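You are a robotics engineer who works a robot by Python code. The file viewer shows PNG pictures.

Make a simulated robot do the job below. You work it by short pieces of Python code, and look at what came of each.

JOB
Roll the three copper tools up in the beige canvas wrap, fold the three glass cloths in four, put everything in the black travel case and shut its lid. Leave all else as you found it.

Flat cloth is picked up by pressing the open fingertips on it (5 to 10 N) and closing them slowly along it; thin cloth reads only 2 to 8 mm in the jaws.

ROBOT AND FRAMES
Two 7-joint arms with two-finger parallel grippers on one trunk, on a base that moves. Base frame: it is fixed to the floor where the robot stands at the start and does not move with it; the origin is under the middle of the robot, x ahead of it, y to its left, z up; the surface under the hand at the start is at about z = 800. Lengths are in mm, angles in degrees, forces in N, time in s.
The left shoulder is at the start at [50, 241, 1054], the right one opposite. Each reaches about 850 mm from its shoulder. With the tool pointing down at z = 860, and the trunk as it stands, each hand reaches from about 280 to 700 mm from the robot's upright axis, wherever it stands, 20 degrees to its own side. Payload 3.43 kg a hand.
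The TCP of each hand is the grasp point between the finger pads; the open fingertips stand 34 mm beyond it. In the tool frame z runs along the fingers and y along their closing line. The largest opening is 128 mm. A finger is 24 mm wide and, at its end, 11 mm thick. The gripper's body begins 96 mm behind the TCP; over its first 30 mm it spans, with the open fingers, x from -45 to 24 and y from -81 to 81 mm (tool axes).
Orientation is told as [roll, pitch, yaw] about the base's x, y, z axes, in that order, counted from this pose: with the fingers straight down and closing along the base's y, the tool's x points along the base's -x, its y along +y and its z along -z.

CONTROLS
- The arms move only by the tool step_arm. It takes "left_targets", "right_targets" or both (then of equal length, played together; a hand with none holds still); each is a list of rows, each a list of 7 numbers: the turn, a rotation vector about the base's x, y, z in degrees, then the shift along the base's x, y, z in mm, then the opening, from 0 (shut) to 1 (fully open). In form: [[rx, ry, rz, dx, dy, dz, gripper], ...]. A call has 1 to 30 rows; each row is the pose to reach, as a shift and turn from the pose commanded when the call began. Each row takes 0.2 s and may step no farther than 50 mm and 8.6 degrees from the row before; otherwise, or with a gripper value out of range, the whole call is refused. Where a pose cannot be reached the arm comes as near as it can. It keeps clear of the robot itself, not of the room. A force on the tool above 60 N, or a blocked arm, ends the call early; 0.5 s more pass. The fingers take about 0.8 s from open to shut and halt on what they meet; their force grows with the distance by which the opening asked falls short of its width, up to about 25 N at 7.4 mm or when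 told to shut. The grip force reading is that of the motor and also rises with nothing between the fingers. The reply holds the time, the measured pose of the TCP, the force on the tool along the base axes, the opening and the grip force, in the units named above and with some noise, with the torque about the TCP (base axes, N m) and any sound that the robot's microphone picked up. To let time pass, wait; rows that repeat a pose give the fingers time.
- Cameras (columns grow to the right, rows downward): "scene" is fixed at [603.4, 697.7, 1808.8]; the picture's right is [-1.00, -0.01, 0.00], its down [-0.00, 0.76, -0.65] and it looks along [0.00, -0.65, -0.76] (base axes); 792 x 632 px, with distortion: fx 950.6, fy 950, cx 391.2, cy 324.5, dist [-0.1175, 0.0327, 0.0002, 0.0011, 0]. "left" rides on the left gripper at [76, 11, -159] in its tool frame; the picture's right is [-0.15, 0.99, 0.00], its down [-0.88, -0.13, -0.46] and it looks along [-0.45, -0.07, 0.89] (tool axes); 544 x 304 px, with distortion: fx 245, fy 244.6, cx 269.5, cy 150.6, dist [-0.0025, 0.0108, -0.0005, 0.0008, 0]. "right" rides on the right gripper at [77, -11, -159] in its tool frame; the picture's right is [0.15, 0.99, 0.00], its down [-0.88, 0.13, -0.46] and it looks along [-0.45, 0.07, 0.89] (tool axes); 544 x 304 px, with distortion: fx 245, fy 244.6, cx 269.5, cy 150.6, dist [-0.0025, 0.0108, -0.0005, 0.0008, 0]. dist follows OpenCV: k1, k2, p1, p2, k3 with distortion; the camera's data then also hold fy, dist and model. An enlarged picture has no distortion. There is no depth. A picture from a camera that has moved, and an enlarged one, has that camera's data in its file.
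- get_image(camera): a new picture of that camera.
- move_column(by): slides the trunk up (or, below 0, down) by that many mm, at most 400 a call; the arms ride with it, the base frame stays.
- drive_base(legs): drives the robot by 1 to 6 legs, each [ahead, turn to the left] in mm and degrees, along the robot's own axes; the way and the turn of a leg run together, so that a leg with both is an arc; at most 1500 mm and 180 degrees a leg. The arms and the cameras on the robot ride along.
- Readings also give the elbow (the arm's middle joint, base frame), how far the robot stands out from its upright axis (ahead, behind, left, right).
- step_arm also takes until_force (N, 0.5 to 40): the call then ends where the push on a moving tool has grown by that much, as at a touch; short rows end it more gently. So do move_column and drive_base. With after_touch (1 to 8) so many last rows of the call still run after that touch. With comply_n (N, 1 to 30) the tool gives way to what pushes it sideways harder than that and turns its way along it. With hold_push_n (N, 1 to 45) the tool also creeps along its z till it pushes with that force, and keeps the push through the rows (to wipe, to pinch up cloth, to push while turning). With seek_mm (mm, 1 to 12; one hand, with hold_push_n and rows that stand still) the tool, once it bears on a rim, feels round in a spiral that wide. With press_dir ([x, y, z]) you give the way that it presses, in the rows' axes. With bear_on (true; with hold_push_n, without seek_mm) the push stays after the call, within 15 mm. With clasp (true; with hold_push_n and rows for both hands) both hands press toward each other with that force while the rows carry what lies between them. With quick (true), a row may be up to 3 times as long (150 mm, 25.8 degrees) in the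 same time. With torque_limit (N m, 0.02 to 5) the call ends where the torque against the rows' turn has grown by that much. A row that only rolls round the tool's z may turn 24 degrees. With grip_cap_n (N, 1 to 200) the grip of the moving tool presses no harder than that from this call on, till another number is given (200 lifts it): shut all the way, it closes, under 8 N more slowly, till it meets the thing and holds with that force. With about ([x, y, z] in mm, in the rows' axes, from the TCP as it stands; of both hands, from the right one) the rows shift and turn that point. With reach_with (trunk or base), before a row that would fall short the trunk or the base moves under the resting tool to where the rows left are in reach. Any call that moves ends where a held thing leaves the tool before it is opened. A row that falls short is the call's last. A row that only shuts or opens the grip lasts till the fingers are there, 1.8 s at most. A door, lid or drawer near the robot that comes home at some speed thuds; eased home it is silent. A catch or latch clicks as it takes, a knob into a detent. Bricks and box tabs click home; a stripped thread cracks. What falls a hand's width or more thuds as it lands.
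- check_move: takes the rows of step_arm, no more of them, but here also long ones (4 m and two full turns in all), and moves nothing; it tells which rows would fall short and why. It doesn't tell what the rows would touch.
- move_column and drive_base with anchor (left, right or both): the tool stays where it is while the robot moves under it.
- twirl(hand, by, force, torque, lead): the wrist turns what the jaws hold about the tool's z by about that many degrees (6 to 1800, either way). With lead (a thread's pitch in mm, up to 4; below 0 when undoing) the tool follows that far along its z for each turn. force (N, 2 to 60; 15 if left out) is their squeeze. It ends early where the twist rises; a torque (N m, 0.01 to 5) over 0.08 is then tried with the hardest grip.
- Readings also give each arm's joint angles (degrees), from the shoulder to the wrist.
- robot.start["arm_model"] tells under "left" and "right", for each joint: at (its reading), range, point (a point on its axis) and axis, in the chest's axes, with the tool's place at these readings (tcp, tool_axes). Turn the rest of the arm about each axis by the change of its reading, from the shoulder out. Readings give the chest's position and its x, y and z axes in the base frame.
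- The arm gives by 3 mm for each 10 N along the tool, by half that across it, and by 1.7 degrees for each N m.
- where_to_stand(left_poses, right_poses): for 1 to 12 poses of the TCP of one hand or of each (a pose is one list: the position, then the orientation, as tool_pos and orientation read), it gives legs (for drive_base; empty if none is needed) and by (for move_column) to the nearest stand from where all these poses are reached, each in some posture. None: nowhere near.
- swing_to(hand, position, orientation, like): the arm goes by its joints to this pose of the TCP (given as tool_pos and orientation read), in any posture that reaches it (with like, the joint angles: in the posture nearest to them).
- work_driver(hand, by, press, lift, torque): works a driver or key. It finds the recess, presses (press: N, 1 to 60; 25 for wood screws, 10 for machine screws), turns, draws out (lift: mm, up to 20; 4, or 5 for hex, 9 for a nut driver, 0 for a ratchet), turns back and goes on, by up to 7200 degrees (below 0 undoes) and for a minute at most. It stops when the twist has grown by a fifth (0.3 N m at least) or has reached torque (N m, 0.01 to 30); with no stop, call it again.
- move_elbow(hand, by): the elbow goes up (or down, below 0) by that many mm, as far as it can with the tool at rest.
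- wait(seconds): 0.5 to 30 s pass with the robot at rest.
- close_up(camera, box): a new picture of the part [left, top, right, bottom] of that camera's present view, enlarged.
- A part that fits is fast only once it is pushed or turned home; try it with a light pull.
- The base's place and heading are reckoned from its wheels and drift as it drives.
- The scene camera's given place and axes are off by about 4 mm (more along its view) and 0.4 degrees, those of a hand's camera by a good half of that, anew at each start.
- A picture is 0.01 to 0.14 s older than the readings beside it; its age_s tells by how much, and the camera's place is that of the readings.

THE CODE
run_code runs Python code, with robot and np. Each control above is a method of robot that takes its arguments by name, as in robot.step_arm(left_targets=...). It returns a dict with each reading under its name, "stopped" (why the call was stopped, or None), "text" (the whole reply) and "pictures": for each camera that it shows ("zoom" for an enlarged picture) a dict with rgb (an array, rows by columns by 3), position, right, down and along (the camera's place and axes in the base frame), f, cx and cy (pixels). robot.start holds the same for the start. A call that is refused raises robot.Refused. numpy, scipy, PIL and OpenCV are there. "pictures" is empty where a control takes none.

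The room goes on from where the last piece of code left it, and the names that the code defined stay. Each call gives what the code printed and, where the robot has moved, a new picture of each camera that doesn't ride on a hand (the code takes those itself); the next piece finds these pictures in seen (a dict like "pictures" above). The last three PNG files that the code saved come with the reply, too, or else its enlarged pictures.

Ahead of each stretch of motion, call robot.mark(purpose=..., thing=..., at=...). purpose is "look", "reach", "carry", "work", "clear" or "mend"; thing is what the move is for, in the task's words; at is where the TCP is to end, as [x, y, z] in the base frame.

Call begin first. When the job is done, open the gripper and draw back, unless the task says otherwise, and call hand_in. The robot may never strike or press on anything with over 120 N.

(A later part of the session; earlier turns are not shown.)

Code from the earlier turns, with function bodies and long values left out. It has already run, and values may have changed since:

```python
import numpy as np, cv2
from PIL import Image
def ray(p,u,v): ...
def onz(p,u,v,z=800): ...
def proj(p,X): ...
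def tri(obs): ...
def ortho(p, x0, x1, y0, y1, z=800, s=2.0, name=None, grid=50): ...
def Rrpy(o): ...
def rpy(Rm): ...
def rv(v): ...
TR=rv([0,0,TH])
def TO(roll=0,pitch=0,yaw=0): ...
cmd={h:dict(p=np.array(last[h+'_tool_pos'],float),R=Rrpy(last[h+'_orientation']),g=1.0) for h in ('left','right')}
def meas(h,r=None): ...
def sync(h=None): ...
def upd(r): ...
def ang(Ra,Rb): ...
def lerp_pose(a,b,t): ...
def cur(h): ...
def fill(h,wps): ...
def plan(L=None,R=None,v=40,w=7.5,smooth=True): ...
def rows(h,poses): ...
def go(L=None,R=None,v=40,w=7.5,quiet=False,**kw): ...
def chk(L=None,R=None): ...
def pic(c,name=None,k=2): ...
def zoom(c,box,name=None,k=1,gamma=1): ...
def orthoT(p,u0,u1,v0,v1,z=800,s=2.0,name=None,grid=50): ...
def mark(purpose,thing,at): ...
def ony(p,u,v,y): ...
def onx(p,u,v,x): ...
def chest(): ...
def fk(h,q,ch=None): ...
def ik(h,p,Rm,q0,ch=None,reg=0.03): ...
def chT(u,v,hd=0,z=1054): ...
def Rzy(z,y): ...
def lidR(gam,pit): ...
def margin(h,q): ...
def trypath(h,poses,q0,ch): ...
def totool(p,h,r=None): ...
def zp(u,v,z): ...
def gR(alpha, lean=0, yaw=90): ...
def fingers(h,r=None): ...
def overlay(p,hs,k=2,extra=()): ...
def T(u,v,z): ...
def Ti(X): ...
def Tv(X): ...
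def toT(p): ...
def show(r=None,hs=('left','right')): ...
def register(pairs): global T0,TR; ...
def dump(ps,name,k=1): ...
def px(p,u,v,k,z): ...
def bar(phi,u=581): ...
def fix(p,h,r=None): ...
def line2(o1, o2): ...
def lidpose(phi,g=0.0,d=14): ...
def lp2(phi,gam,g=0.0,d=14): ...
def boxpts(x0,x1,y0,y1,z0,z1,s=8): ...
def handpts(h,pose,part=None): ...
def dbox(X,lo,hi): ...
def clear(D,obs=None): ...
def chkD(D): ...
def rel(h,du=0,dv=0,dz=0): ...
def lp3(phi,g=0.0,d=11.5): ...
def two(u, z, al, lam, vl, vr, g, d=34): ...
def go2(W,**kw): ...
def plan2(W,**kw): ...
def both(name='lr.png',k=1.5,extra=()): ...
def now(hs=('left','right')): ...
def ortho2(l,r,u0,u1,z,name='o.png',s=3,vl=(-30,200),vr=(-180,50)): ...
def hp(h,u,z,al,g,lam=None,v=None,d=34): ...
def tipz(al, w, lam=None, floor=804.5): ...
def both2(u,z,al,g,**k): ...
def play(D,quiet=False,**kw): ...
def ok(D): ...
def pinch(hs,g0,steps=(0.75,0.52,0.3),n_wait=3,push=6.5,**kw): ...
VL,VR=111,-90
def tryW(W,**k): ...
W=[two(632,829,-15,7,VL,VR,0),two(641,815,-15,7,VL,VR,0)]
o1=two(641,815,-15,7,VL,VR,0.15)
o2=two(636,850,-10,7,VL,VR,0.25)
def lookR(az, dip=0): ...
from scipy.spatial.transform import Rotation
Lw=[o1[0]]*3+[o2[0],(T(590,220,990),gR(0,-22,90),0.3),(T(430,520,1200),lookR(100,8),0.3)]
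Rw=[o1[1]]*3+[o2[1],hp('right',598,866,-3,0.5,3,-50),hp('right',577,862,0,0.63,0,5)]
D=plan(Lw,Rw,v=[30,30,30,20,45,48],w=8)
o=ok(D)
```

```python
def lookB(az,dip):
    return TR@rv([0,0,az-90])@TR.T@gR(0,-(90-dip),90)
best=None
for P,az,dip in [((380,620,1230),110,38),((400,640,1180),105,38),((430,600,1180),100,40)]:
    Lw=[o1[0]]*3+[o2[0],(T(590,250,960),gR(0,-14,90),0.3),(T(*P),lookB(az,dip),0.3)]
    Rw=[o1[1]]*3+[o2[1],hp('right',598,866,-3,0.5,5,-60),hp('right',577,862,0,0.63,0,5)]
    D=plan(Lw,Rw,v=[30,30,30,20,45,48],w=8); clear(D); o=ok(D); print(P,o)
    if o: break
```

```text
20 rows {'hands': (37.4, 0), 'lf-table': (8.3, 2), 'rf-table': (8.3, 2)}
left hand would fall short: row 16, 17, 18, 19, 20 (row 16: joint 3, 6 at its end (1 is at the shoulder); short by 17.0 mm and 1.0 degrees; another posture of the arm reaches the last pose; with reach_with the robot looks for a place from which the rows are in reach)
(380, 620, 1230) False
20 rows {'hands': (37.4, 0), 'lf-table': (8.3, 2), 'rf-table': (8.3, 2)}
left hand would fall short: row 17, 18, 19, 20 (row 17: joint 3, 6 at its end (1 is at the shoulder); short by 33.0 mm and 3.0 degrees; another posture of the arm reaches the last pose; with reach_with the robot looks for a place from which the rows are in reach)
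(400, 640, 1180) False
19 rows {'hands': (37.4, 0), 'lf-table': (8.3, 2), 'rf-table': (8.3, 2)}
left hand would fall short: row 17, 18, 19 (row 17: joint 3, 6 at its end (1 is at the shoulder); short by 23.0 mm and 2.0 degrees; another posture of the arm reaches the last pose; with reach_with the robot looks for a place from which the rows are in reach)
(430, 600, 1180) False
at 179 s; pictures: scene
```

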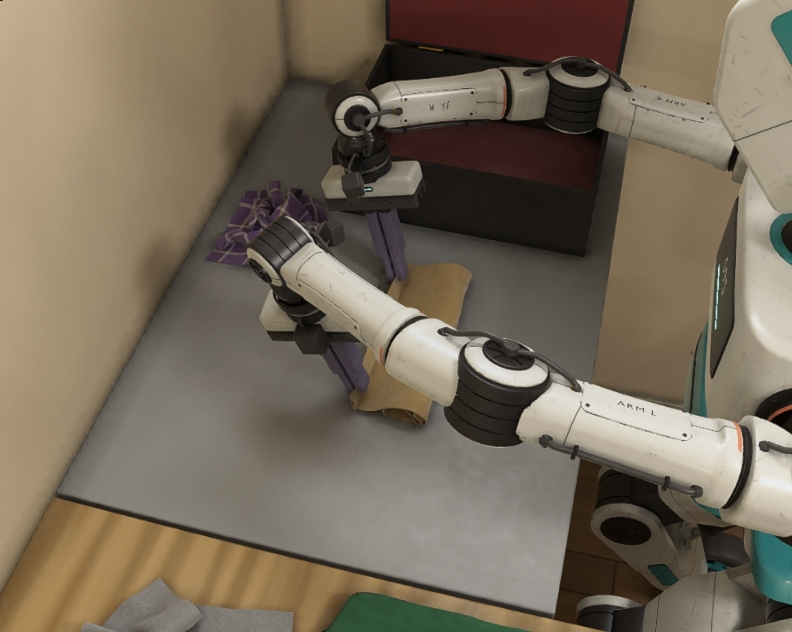

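```python
for mid,P,az,dip in [((560,480,1060),(400,850,1150),105,38),((560,480,1060),(380,880,1130),110,36),((560,520,1060),(400,880,1120),100,42)]:
    Lw=[o1[0]]*3+[o2[0],(T(*mid),gR(0,-14,90),0.3),(T(*P),lookB(az,dip),0.3)]
    Rw=[o1[1]]*3+[o2[1],hp('right',577,862,0,0.63,0,5),hp('right',577,862,0,0.63,0,5)]
    D=plan(Lw,Rw,v=[30,30,30,20,48,48],w=8); clear(D); o=ok(D); print(P,o)
    if o: break
```

```text
23 rows {'hands': (37.4, 0), 'lf-table': (8.3, 2), 'rf-table': (8.3, 2)}
(400, 850, 1150) True
at 179 s; pictures: scene
```

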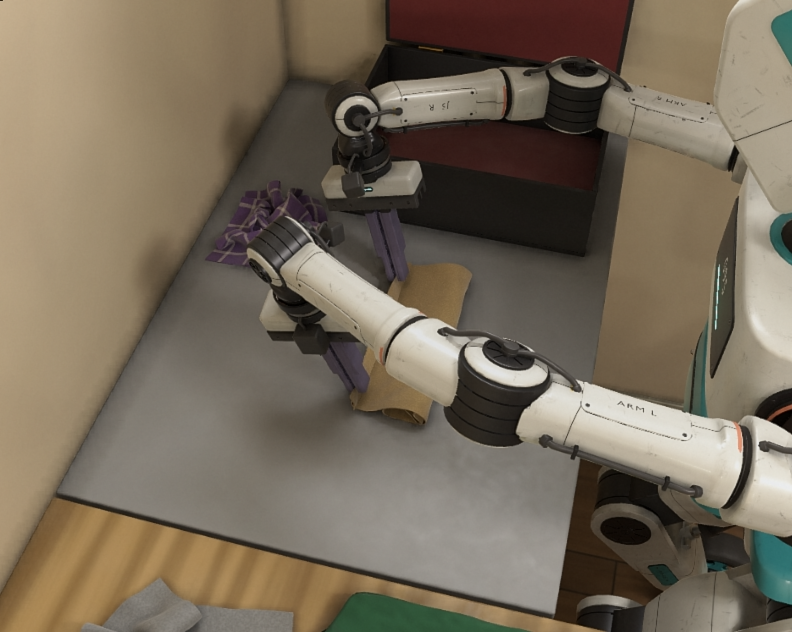

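```python
D=plan(Lw[:5],Rw[:5],v=[30,30,30,20,48],w=8)
mark('clear','beige canvas wrap',Lw[4][0])
play(D)
l=fix(pic('left'),'left'); r=fix(pic('right','r.png',2),'right')
Image.fromarray(l['rgb'][::-1,::-1]).resize((1360,760),Image.LANCZOS).save('l.png'); Lmid=l
z=zoom('scene',[320,250,560,442],'z.png',gamma=0.8)
```

```text
t 182.5 stopped: None
  left T [ 559.5  480.9 1061.3] z [  0.  25. -97.] y [-100.    0.    0.] F [ 1.7  0.  -1.2] w 38.1 gf 0.1 q [140, 50, -122, 78, -76, 109, -71] elb [ 288.  523. 1208.]
  right T [576.6   4.1 897.2] z [  -1.   -0. -100.] y [100.  -0.  -1.] F [-0.7  0.3 -0.3] w 81.1 gf 0.1 q [98, 17, -86, 82, -83, 97, -24] elb [ 436. -257. 1095.]
at 183 s; pictures: scene, r.png, l.png, z.png
```

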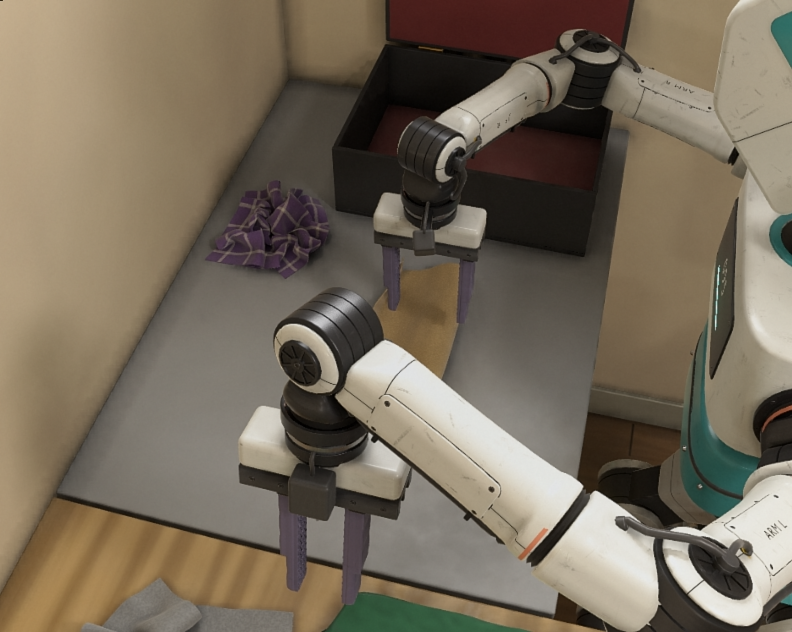

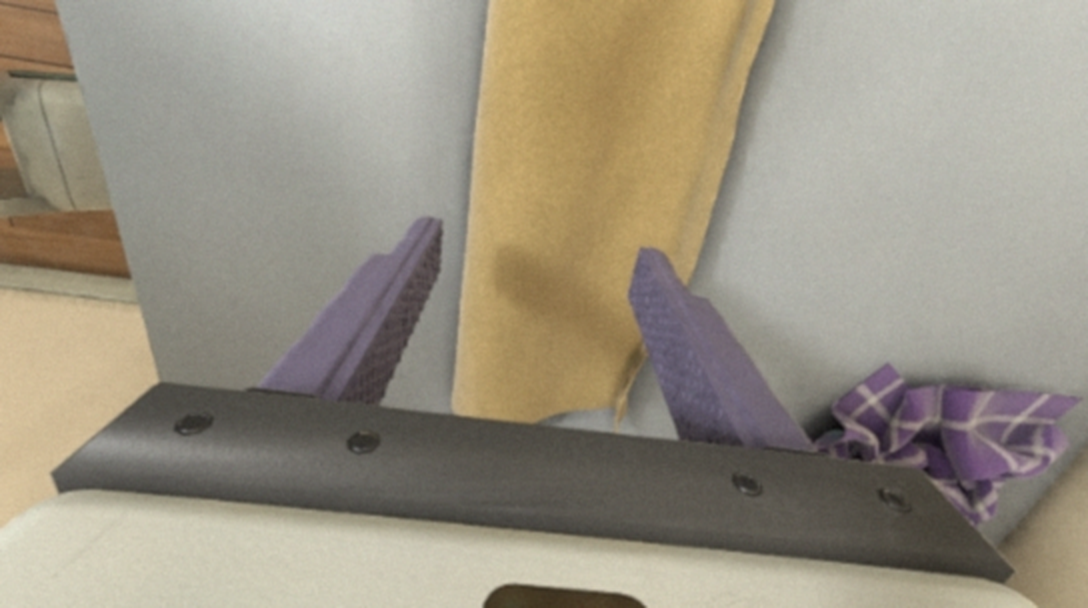

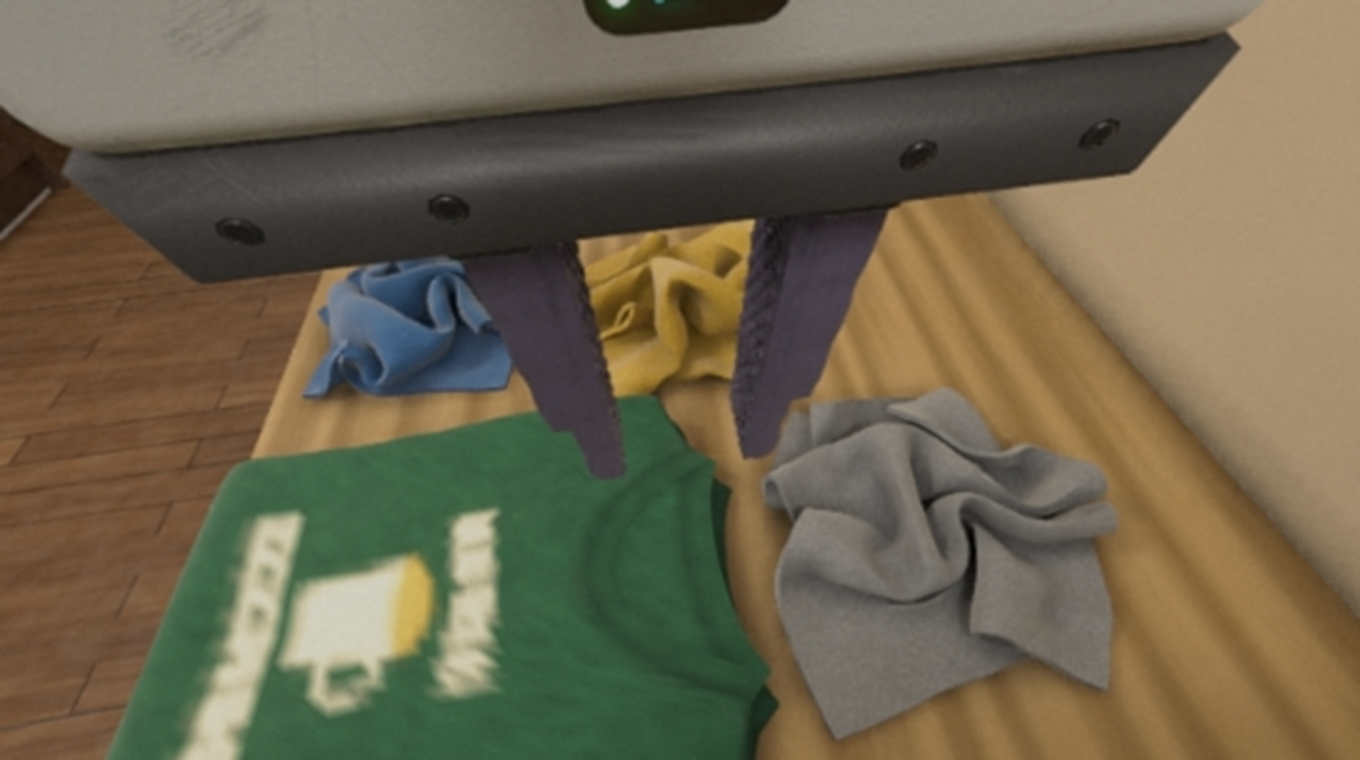

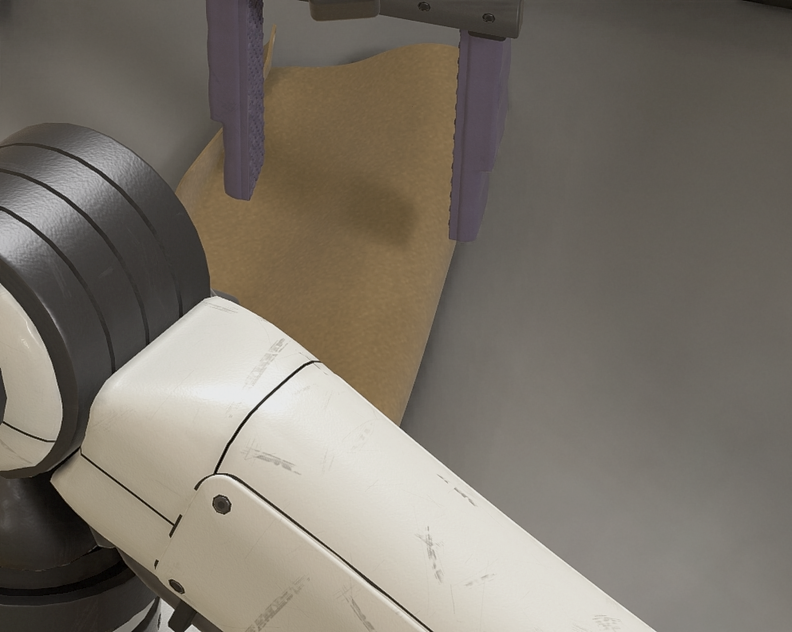

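```python
D=plan(L=[Lw[5]],v=48,w=8); o=ok(D)
if o:
    mark('look','the three glass cloths',Lw[5][0])
    play(D)
    l=fix(pic('left'),'left'); Lfar=l
    Image.fromarray(l['rgb'][::-1,::-1]).resize((1496,836),Image.LANCZOS).save('l.png')
    z=zoom('scene',[320,250,560,442],'z.png',gamma=0.8)
```

```text
t 185.5 stopped: None
  left T [ 400.6  851.1 1150.7] z [-21.  76. -61.] y [-97. -26.   1.] F [-0.3 -0.1 -0.8] w 38.1 gf 0.0 q [152, 72, -125, 62, -144, 108, -114] elb [ 204.  587. 1145.]
at 186 s; pictures: scene, l.png, z.png
```

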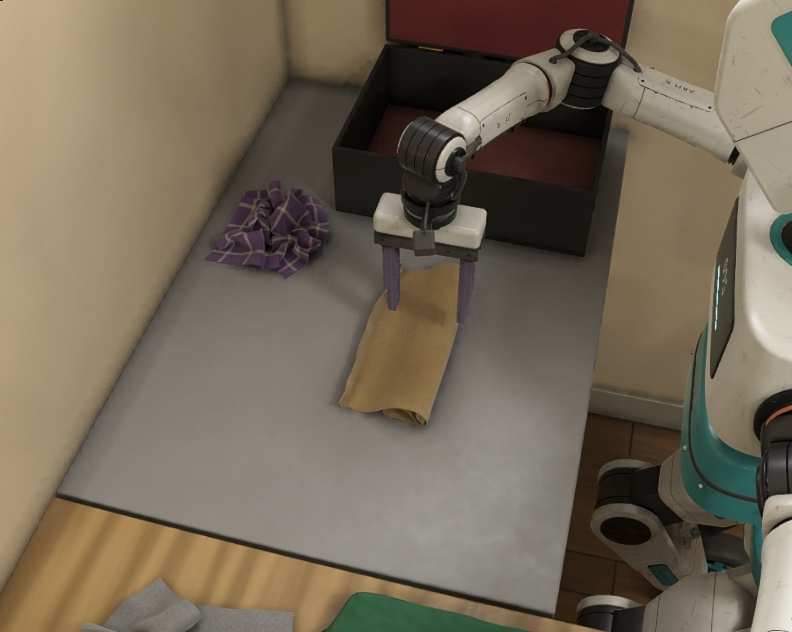

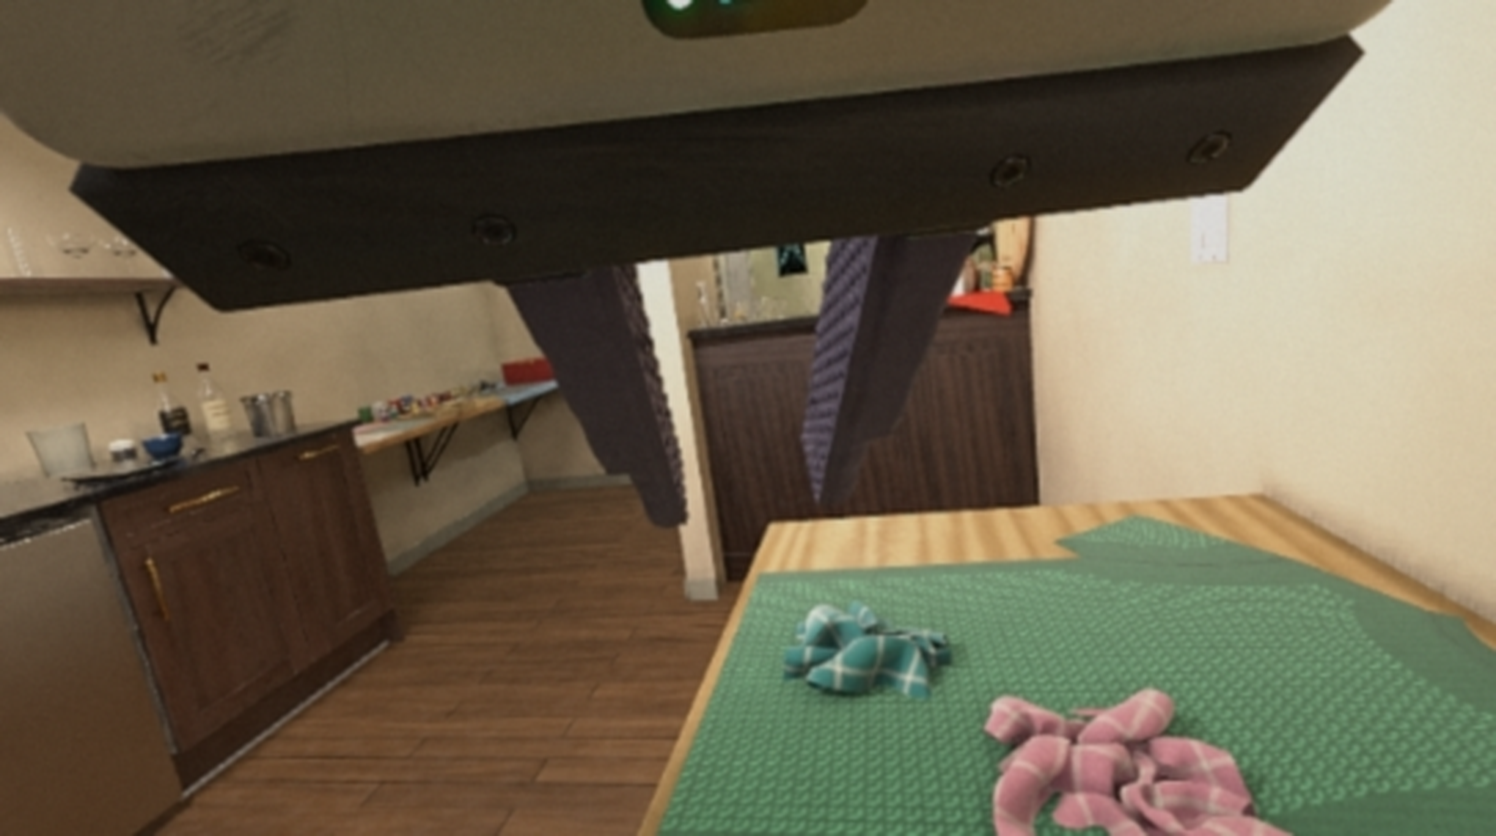

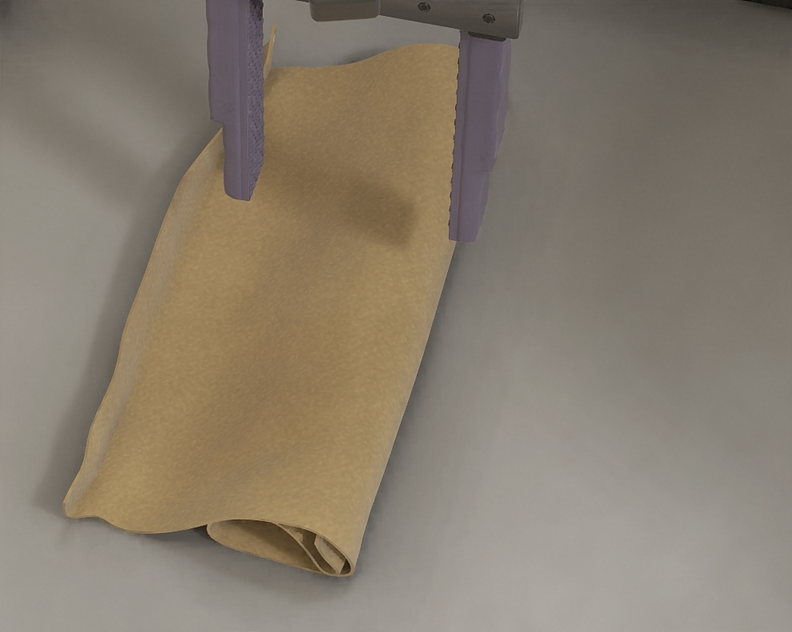

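```python
def zl(box,name,gamma=1,k=1.6,c='left',flip=True):
    # box in the flipped, 2.75x picture
    x0,y0,x1,y1=[b/2.75 for b in box]
    b=[544-x1,304-y1,544-x0,304-y0] if flip else [x0,y0,x1,y1]
    p=robot.close_up(camera=c,box=[int(round(t)) for t in b])['pictures']['zoom']
    im=p['rgb'][::-1,::-1] if flip else p['rgb']
    im=(255*(im/255.)**gamma).astype(np.uint8)
    Image.fromarray(im).resize((int(im.shape[1]*k),int(im.shape[0]*k)),Image.LANCZOS).save(name); return p
a=zl((330,320,600,471),'a.png',k=2.4)
b=zl((740,560,1010,711),'b.png',k=2.4)
c=zl((950,640,1300,836),'c.png',k=2.4)
print(a['rgb'].shape)
```

```text
(307, 544, 3)
at 186 s; pictures: a.png, b.png, c.png
```

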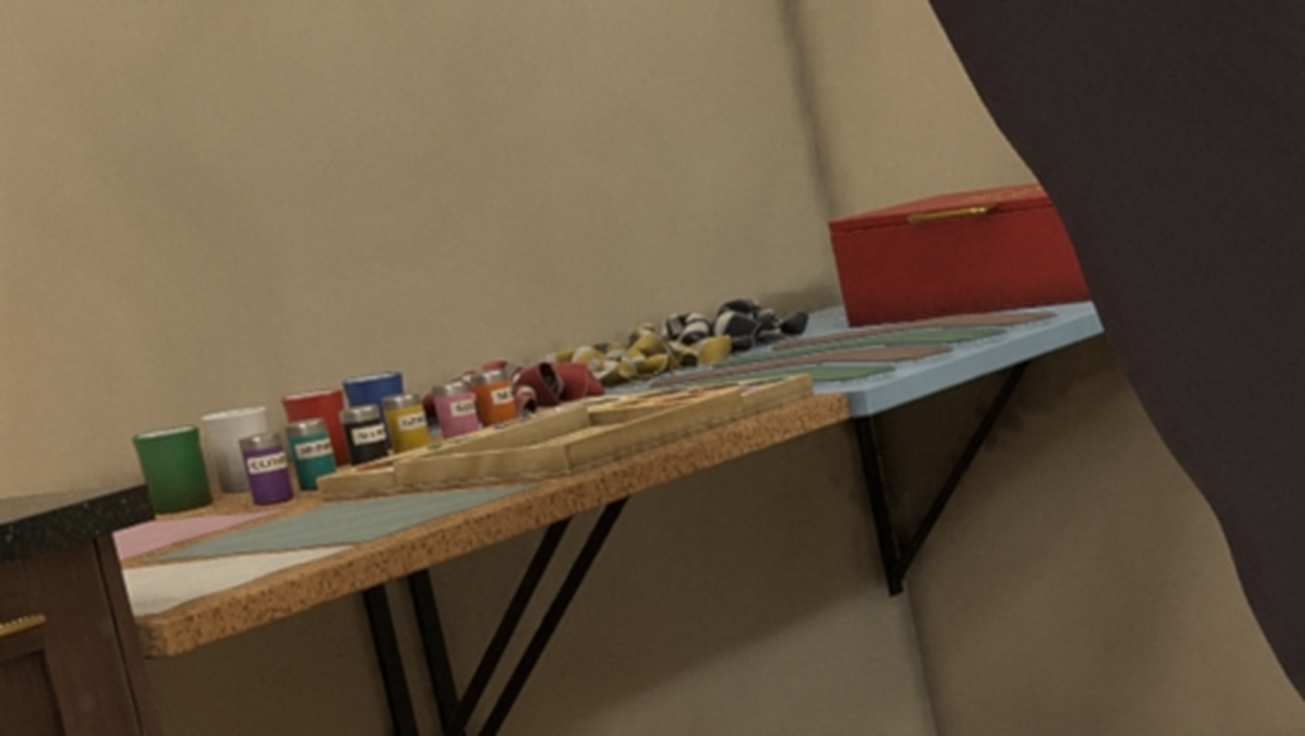

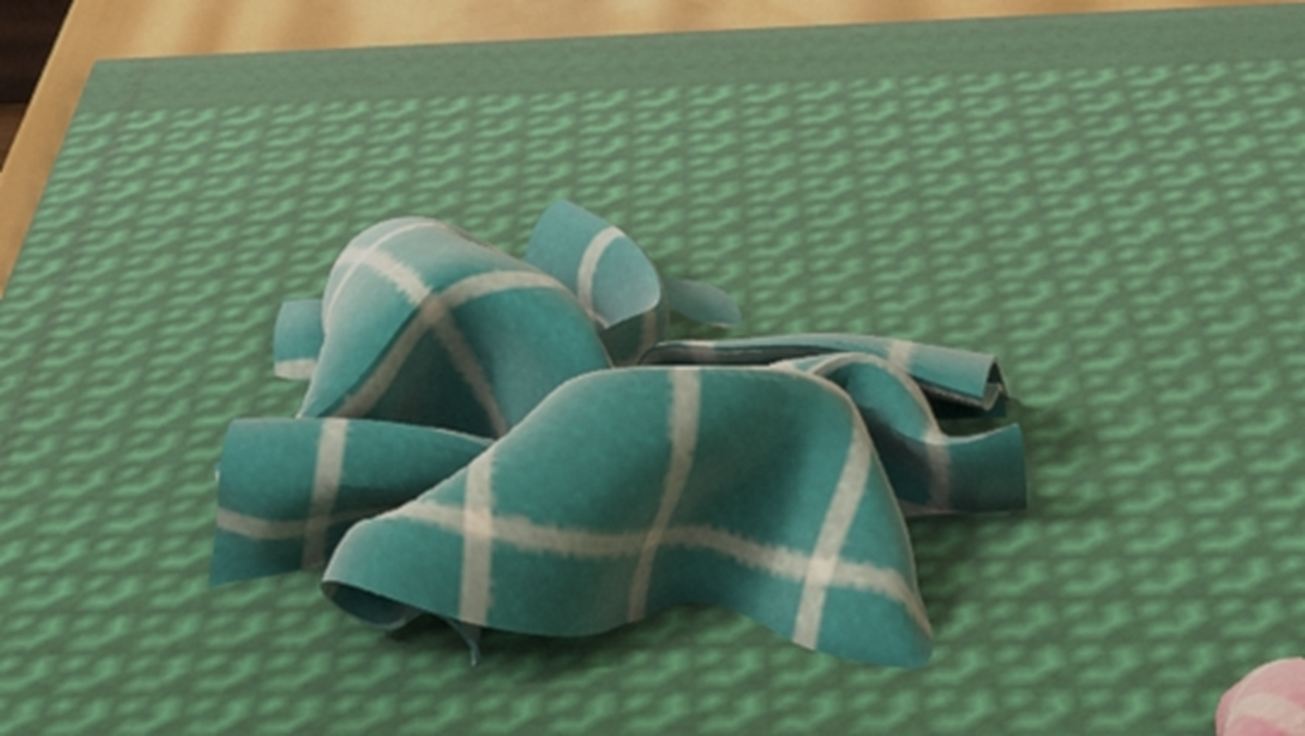

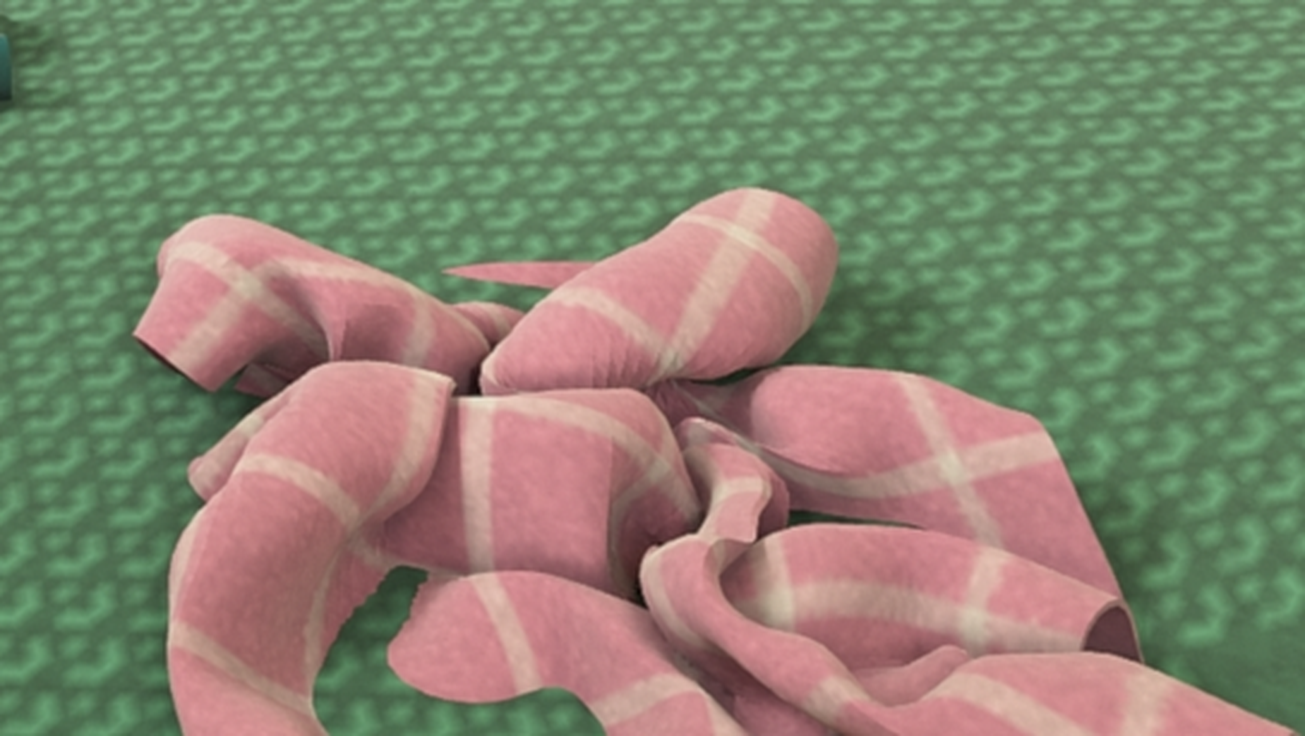

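```python
r=fix(pic('right'),'right')
orthoT(r,490,700,-150,120,815,3,'o.png',25)
Lw2=[(T(540,560,1070),gR(0,-14,90),0.3),(T(470,330,1030),gR(0,0,90),0.3)]
D=plan(L=Lw2,v=48,w=8)
n=len(D['left'])
Rp=plan(R=[hp('right',577,804.5,0,0.63,0,5)],v=8)['right']
D['right']=Rp+[Rp[-1]]*(n-len(Rp))
print(n,len(Rp)); clear(D); o=ok(D); print(o)
```

```text
13 8
13 rows {'hands': (203.0, 12), 'rf-table': (4.5, 12)}
True
at 186 s; pictures: scene, o.png
```

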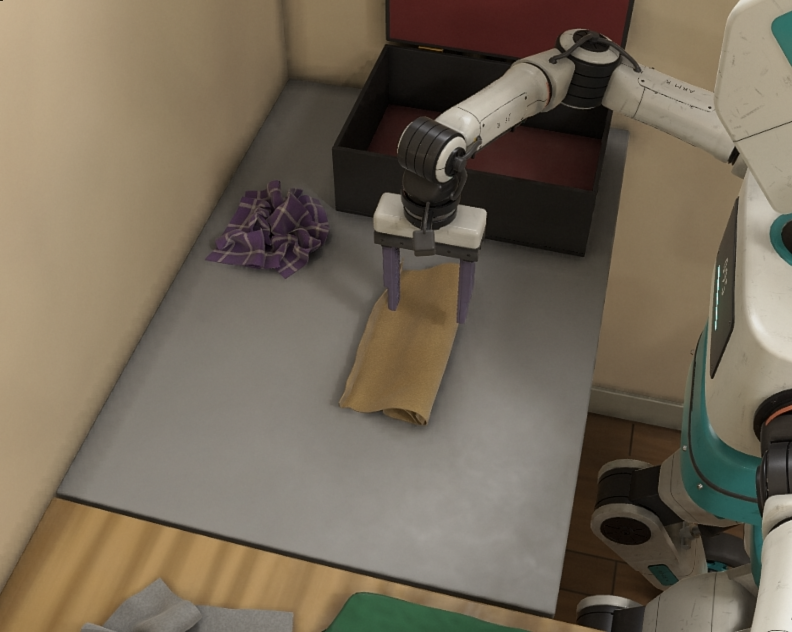

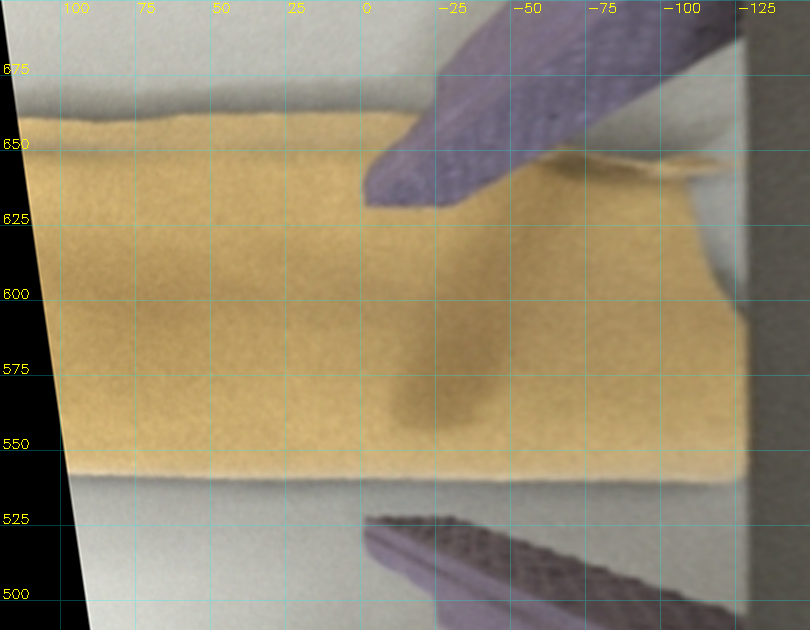

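```python
D=plan(L=Lw2,v=48,w=8); n=len(D['left'])
Rp=plan(R=[hp('right',575,804.5,0,0.64,0,5)],v=6)['right']
D['right']=Rp+[Rp[-1]]*(n-len(Rp))
if ok(D):
    mark('reach','beige canvas wrap (the roll)',Rp[-1][0])
    play(D)
    pic('right','/tmp/r0.png',1.5)
    p0=cur('right')
    r_=go(R=[(p0[0],p0[1],g) for g in (0.56,0.48,0.42,0.36,0.36,0.36)],grip_cap_n=10)
    pic('right','/tmp/r1.png',1.5)
    dump([np.array(Image.open('/tmp/r0.png')),np.array(Image.open('/tmp/r1.png'))],'r.png')
    z=zoom('scene',[320,280,520,440],'z.png',gamma=0.8)
```

```text
t 188.7 stopped: None
  left T [ 470.4  330.8 1031.1] z [  -0.    1. -100.] y [-100.   -0.    0.] F [ 0.5 -2.9 -1. ] w 38.1 gf 0.0 q [144, 54, -118, 107, -56, 100, -42] elb [ 263.  538. 1207.]
  right T [574.7   3.8 839.9] z [  -1.   -0. -100.] y [100.  -0.  -1.] F [0.1 2.5 0.1] w 81.1 gf 0.0 q [92, 18, -89, 84, -88, 92, -24] elb [ 437. -262. 1067.]
t 192.1 stopped: None
  right T [574.5   3.8 840.2] z [  -0.   -0. -100.] y [100.  -0.  -0.] F [-0.3  1.4  0.2] w 45.8 gf 1.4 q [92, 18, -89, 85, -88, 92, -23] elb [ 438. -263. 1067.]
at 192 s; pictures: scene, r1.png, r.png, z.png
```

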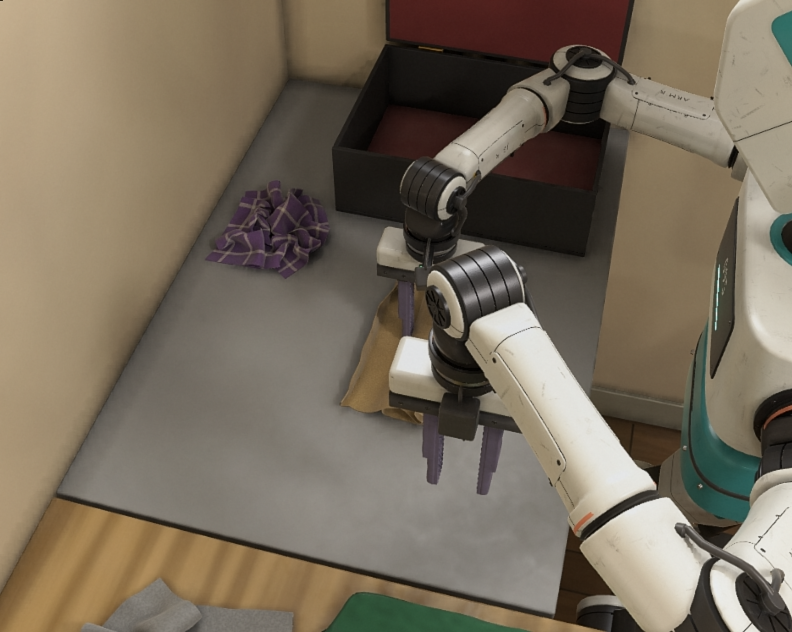

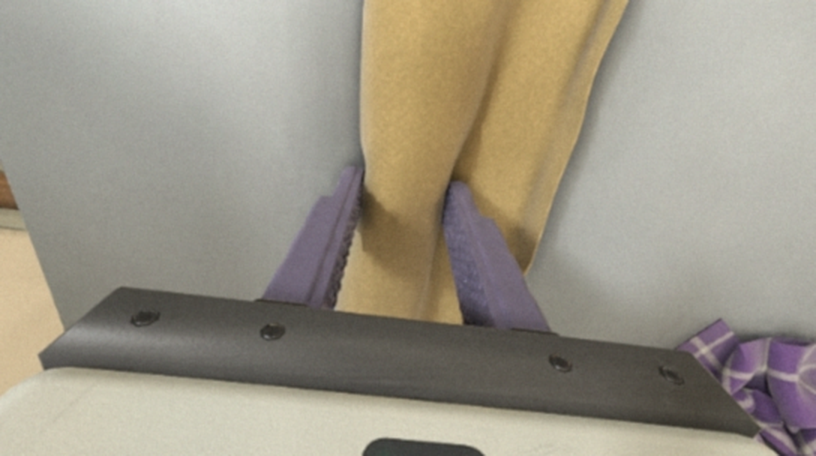

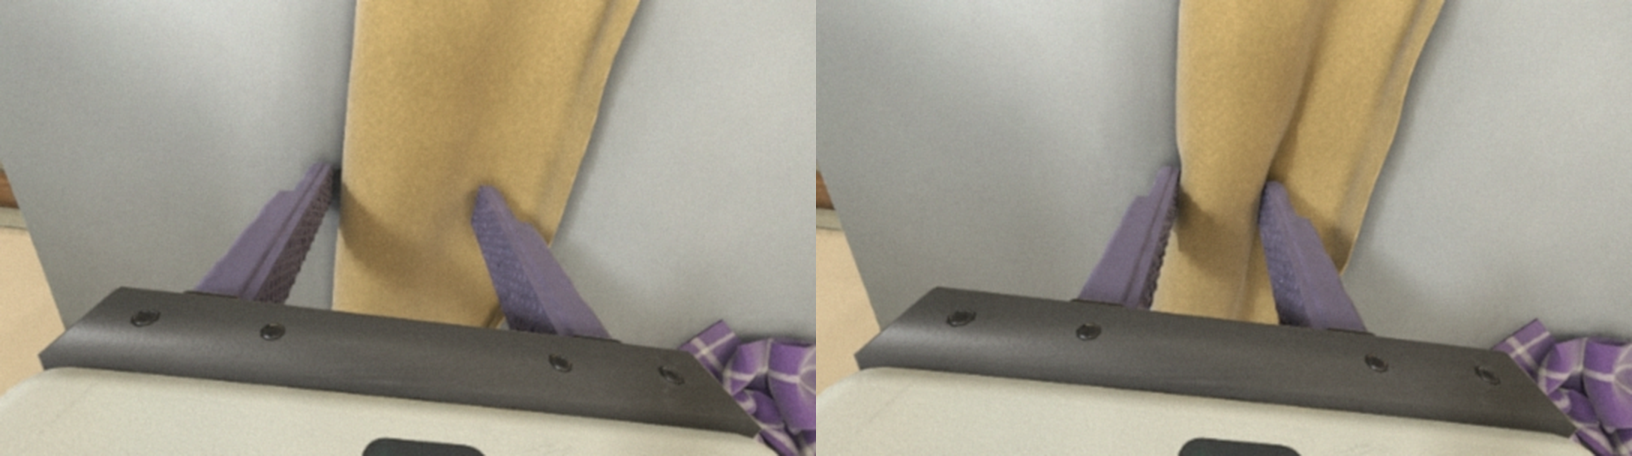

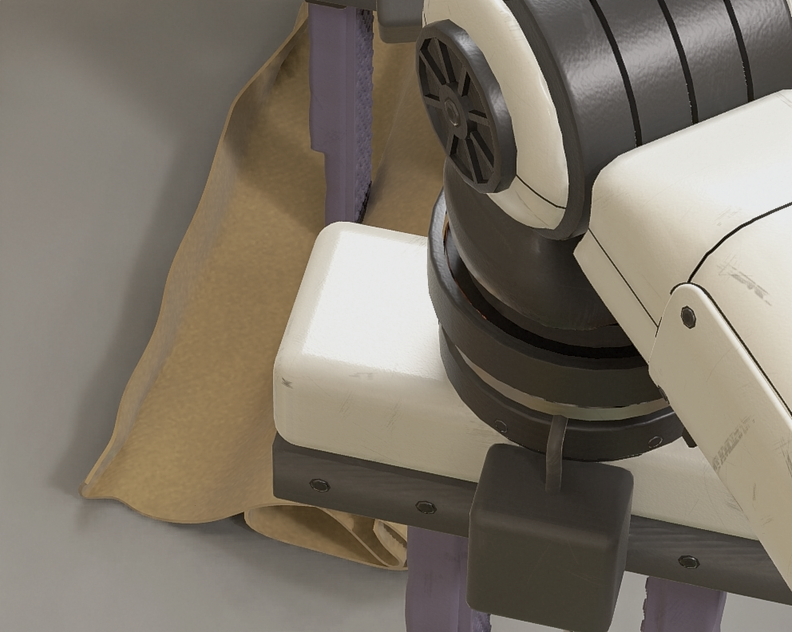

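```python
mark('reach','beige canvas wrap (the roll)',cmd['right']['p'])
p0=cur('right')
r_=go(R=[(p0[0],p0[1],g) for g in (0.30,0.26,0.26)],grip_cap_n=12)
pic('right','r.png',2)
z=zoom('scene',[320,280,520,440],'z.png',gamma=0.8)
```

```text
t 193.3 stopped: None
  right T [574.6   3.8 840.6] z [  -0.   -0. -100.] y [100.  -0.  -0.] F [0.7 1.5 2. ] w 43.1 gf 10.2 q [92, 18, -89, 85, -88, 92, -23] elb [ 437. -262. 1067.]
at 193 s; pictures: scene, r.png, z.png
```

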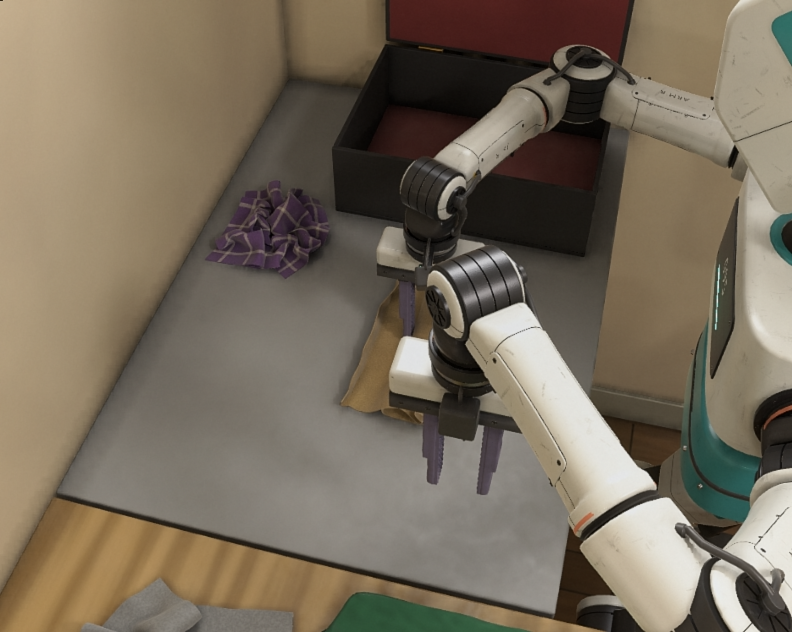

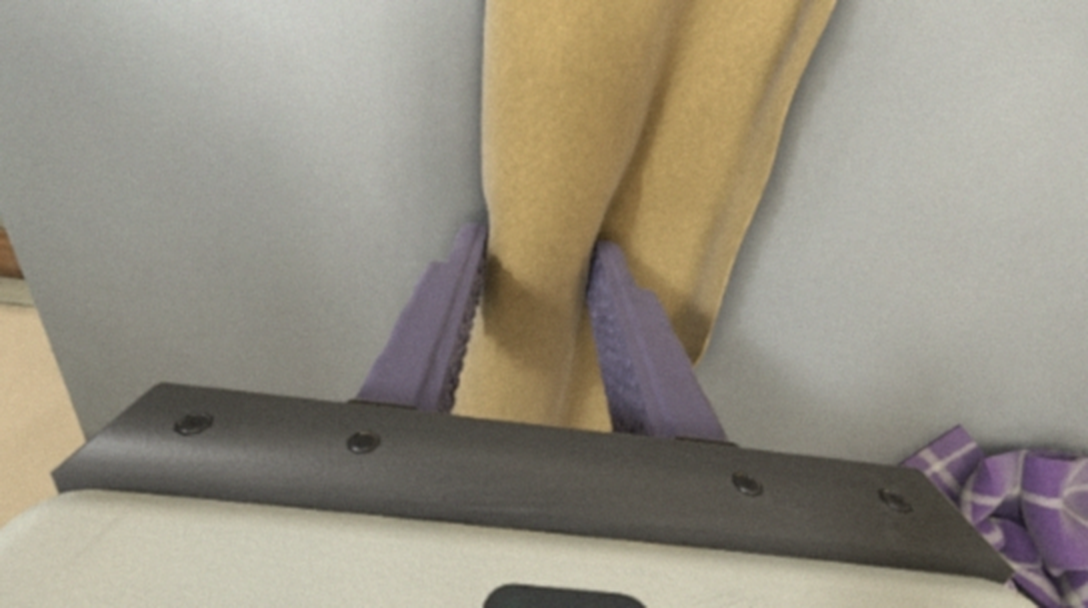

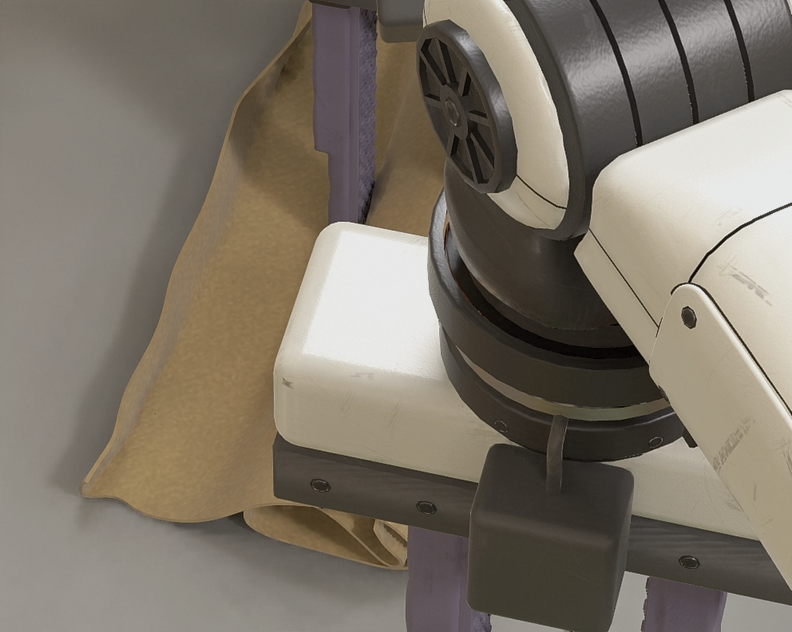

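```python
Rw=[hp('right',575,815,0,0.1,0,5),hp('right',572,868,0,0.1,0,0)]
mark('work','beige canvas wrap: wind its tail under the roll',Rw[-1][0])
r_=go(R=Rw,v=[6,14],grip_cap_n=12)
pic('right','r.png',2); l=pic('left'); Image.fromarray(l['rgb']).resize((1088,608),Image.LANCZOS).save('l.png')
z=zoom('scene',[320,220,560,412],'z.png',gamma=0.8)
```

```text
t 194.7 stopped: stopped in row 6 (right hand): the held thing left the tool; the commanded pose is now the measured one
  right T [572.5  -0.1 890. ] z [  -0.    0. -100.] y [100.  -0.  -0.] F [ 0.   2.  -0.7] w 22.1 gf 0.1 q [97, 18, -86, 84, -84, 96, -24] elb [ 435. -265. 1091.]
   > stopped in row 6 (right hand): the held thing left the tool; the commanded pose is now the measured one
at 195 s; pictures: scene, r.png, l.png, z.png
```

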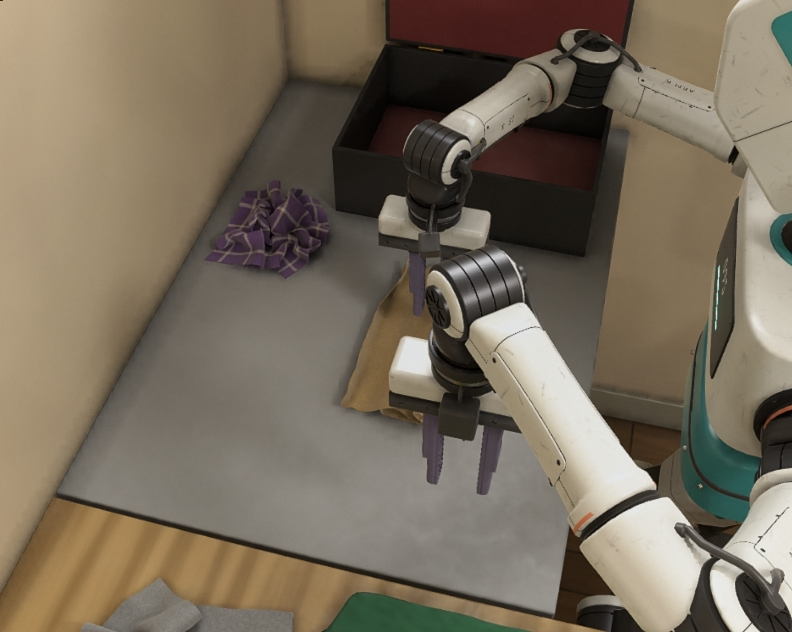

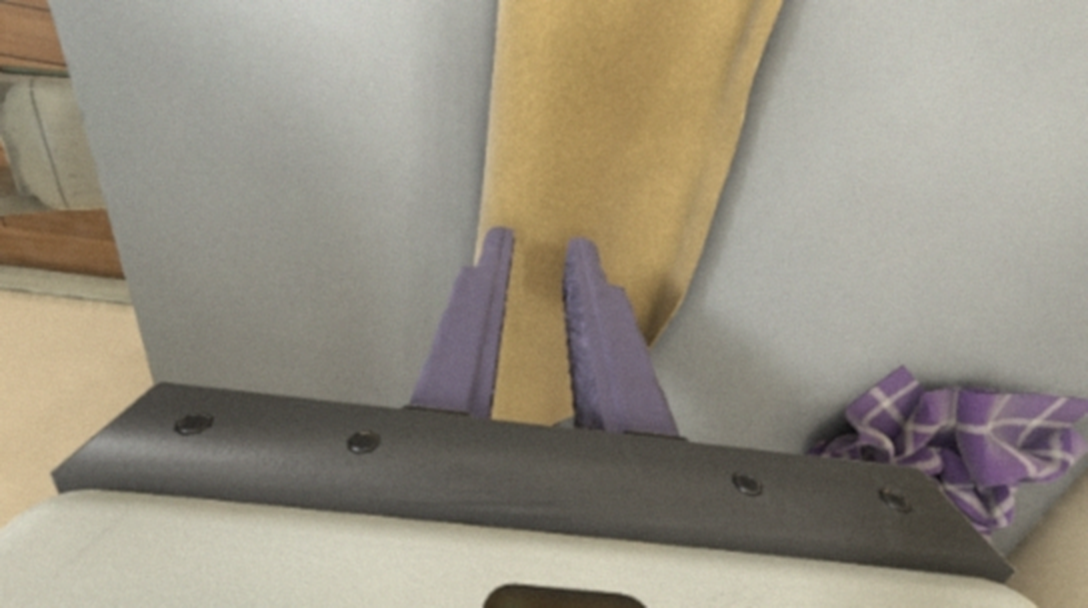

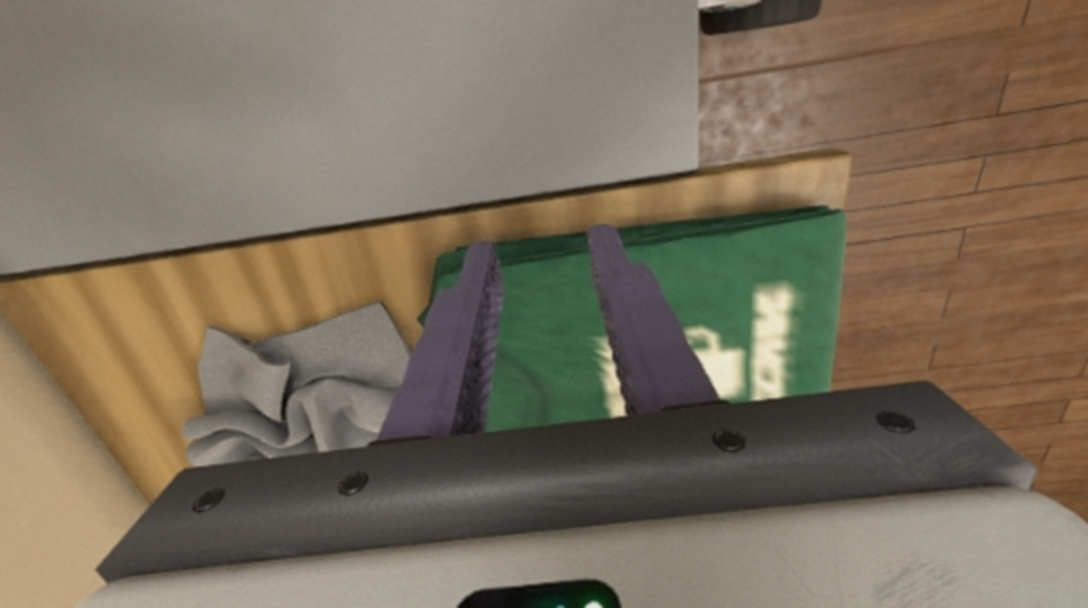

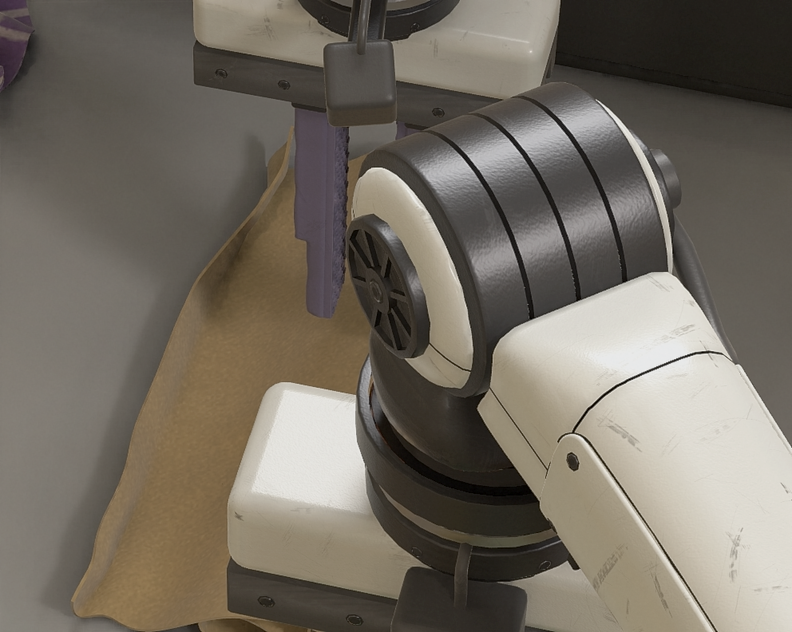

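```python
cmd['right']['g']=0.17
r=fix(pic('right'),'right')
orthoT(r,490,700,-150,120,815,3,'o.png',25)
print(Ti(cmd['right']['p']))
```

```text
[572.5  -0.1 890. ]
at 195 s; pictures: o.png
```

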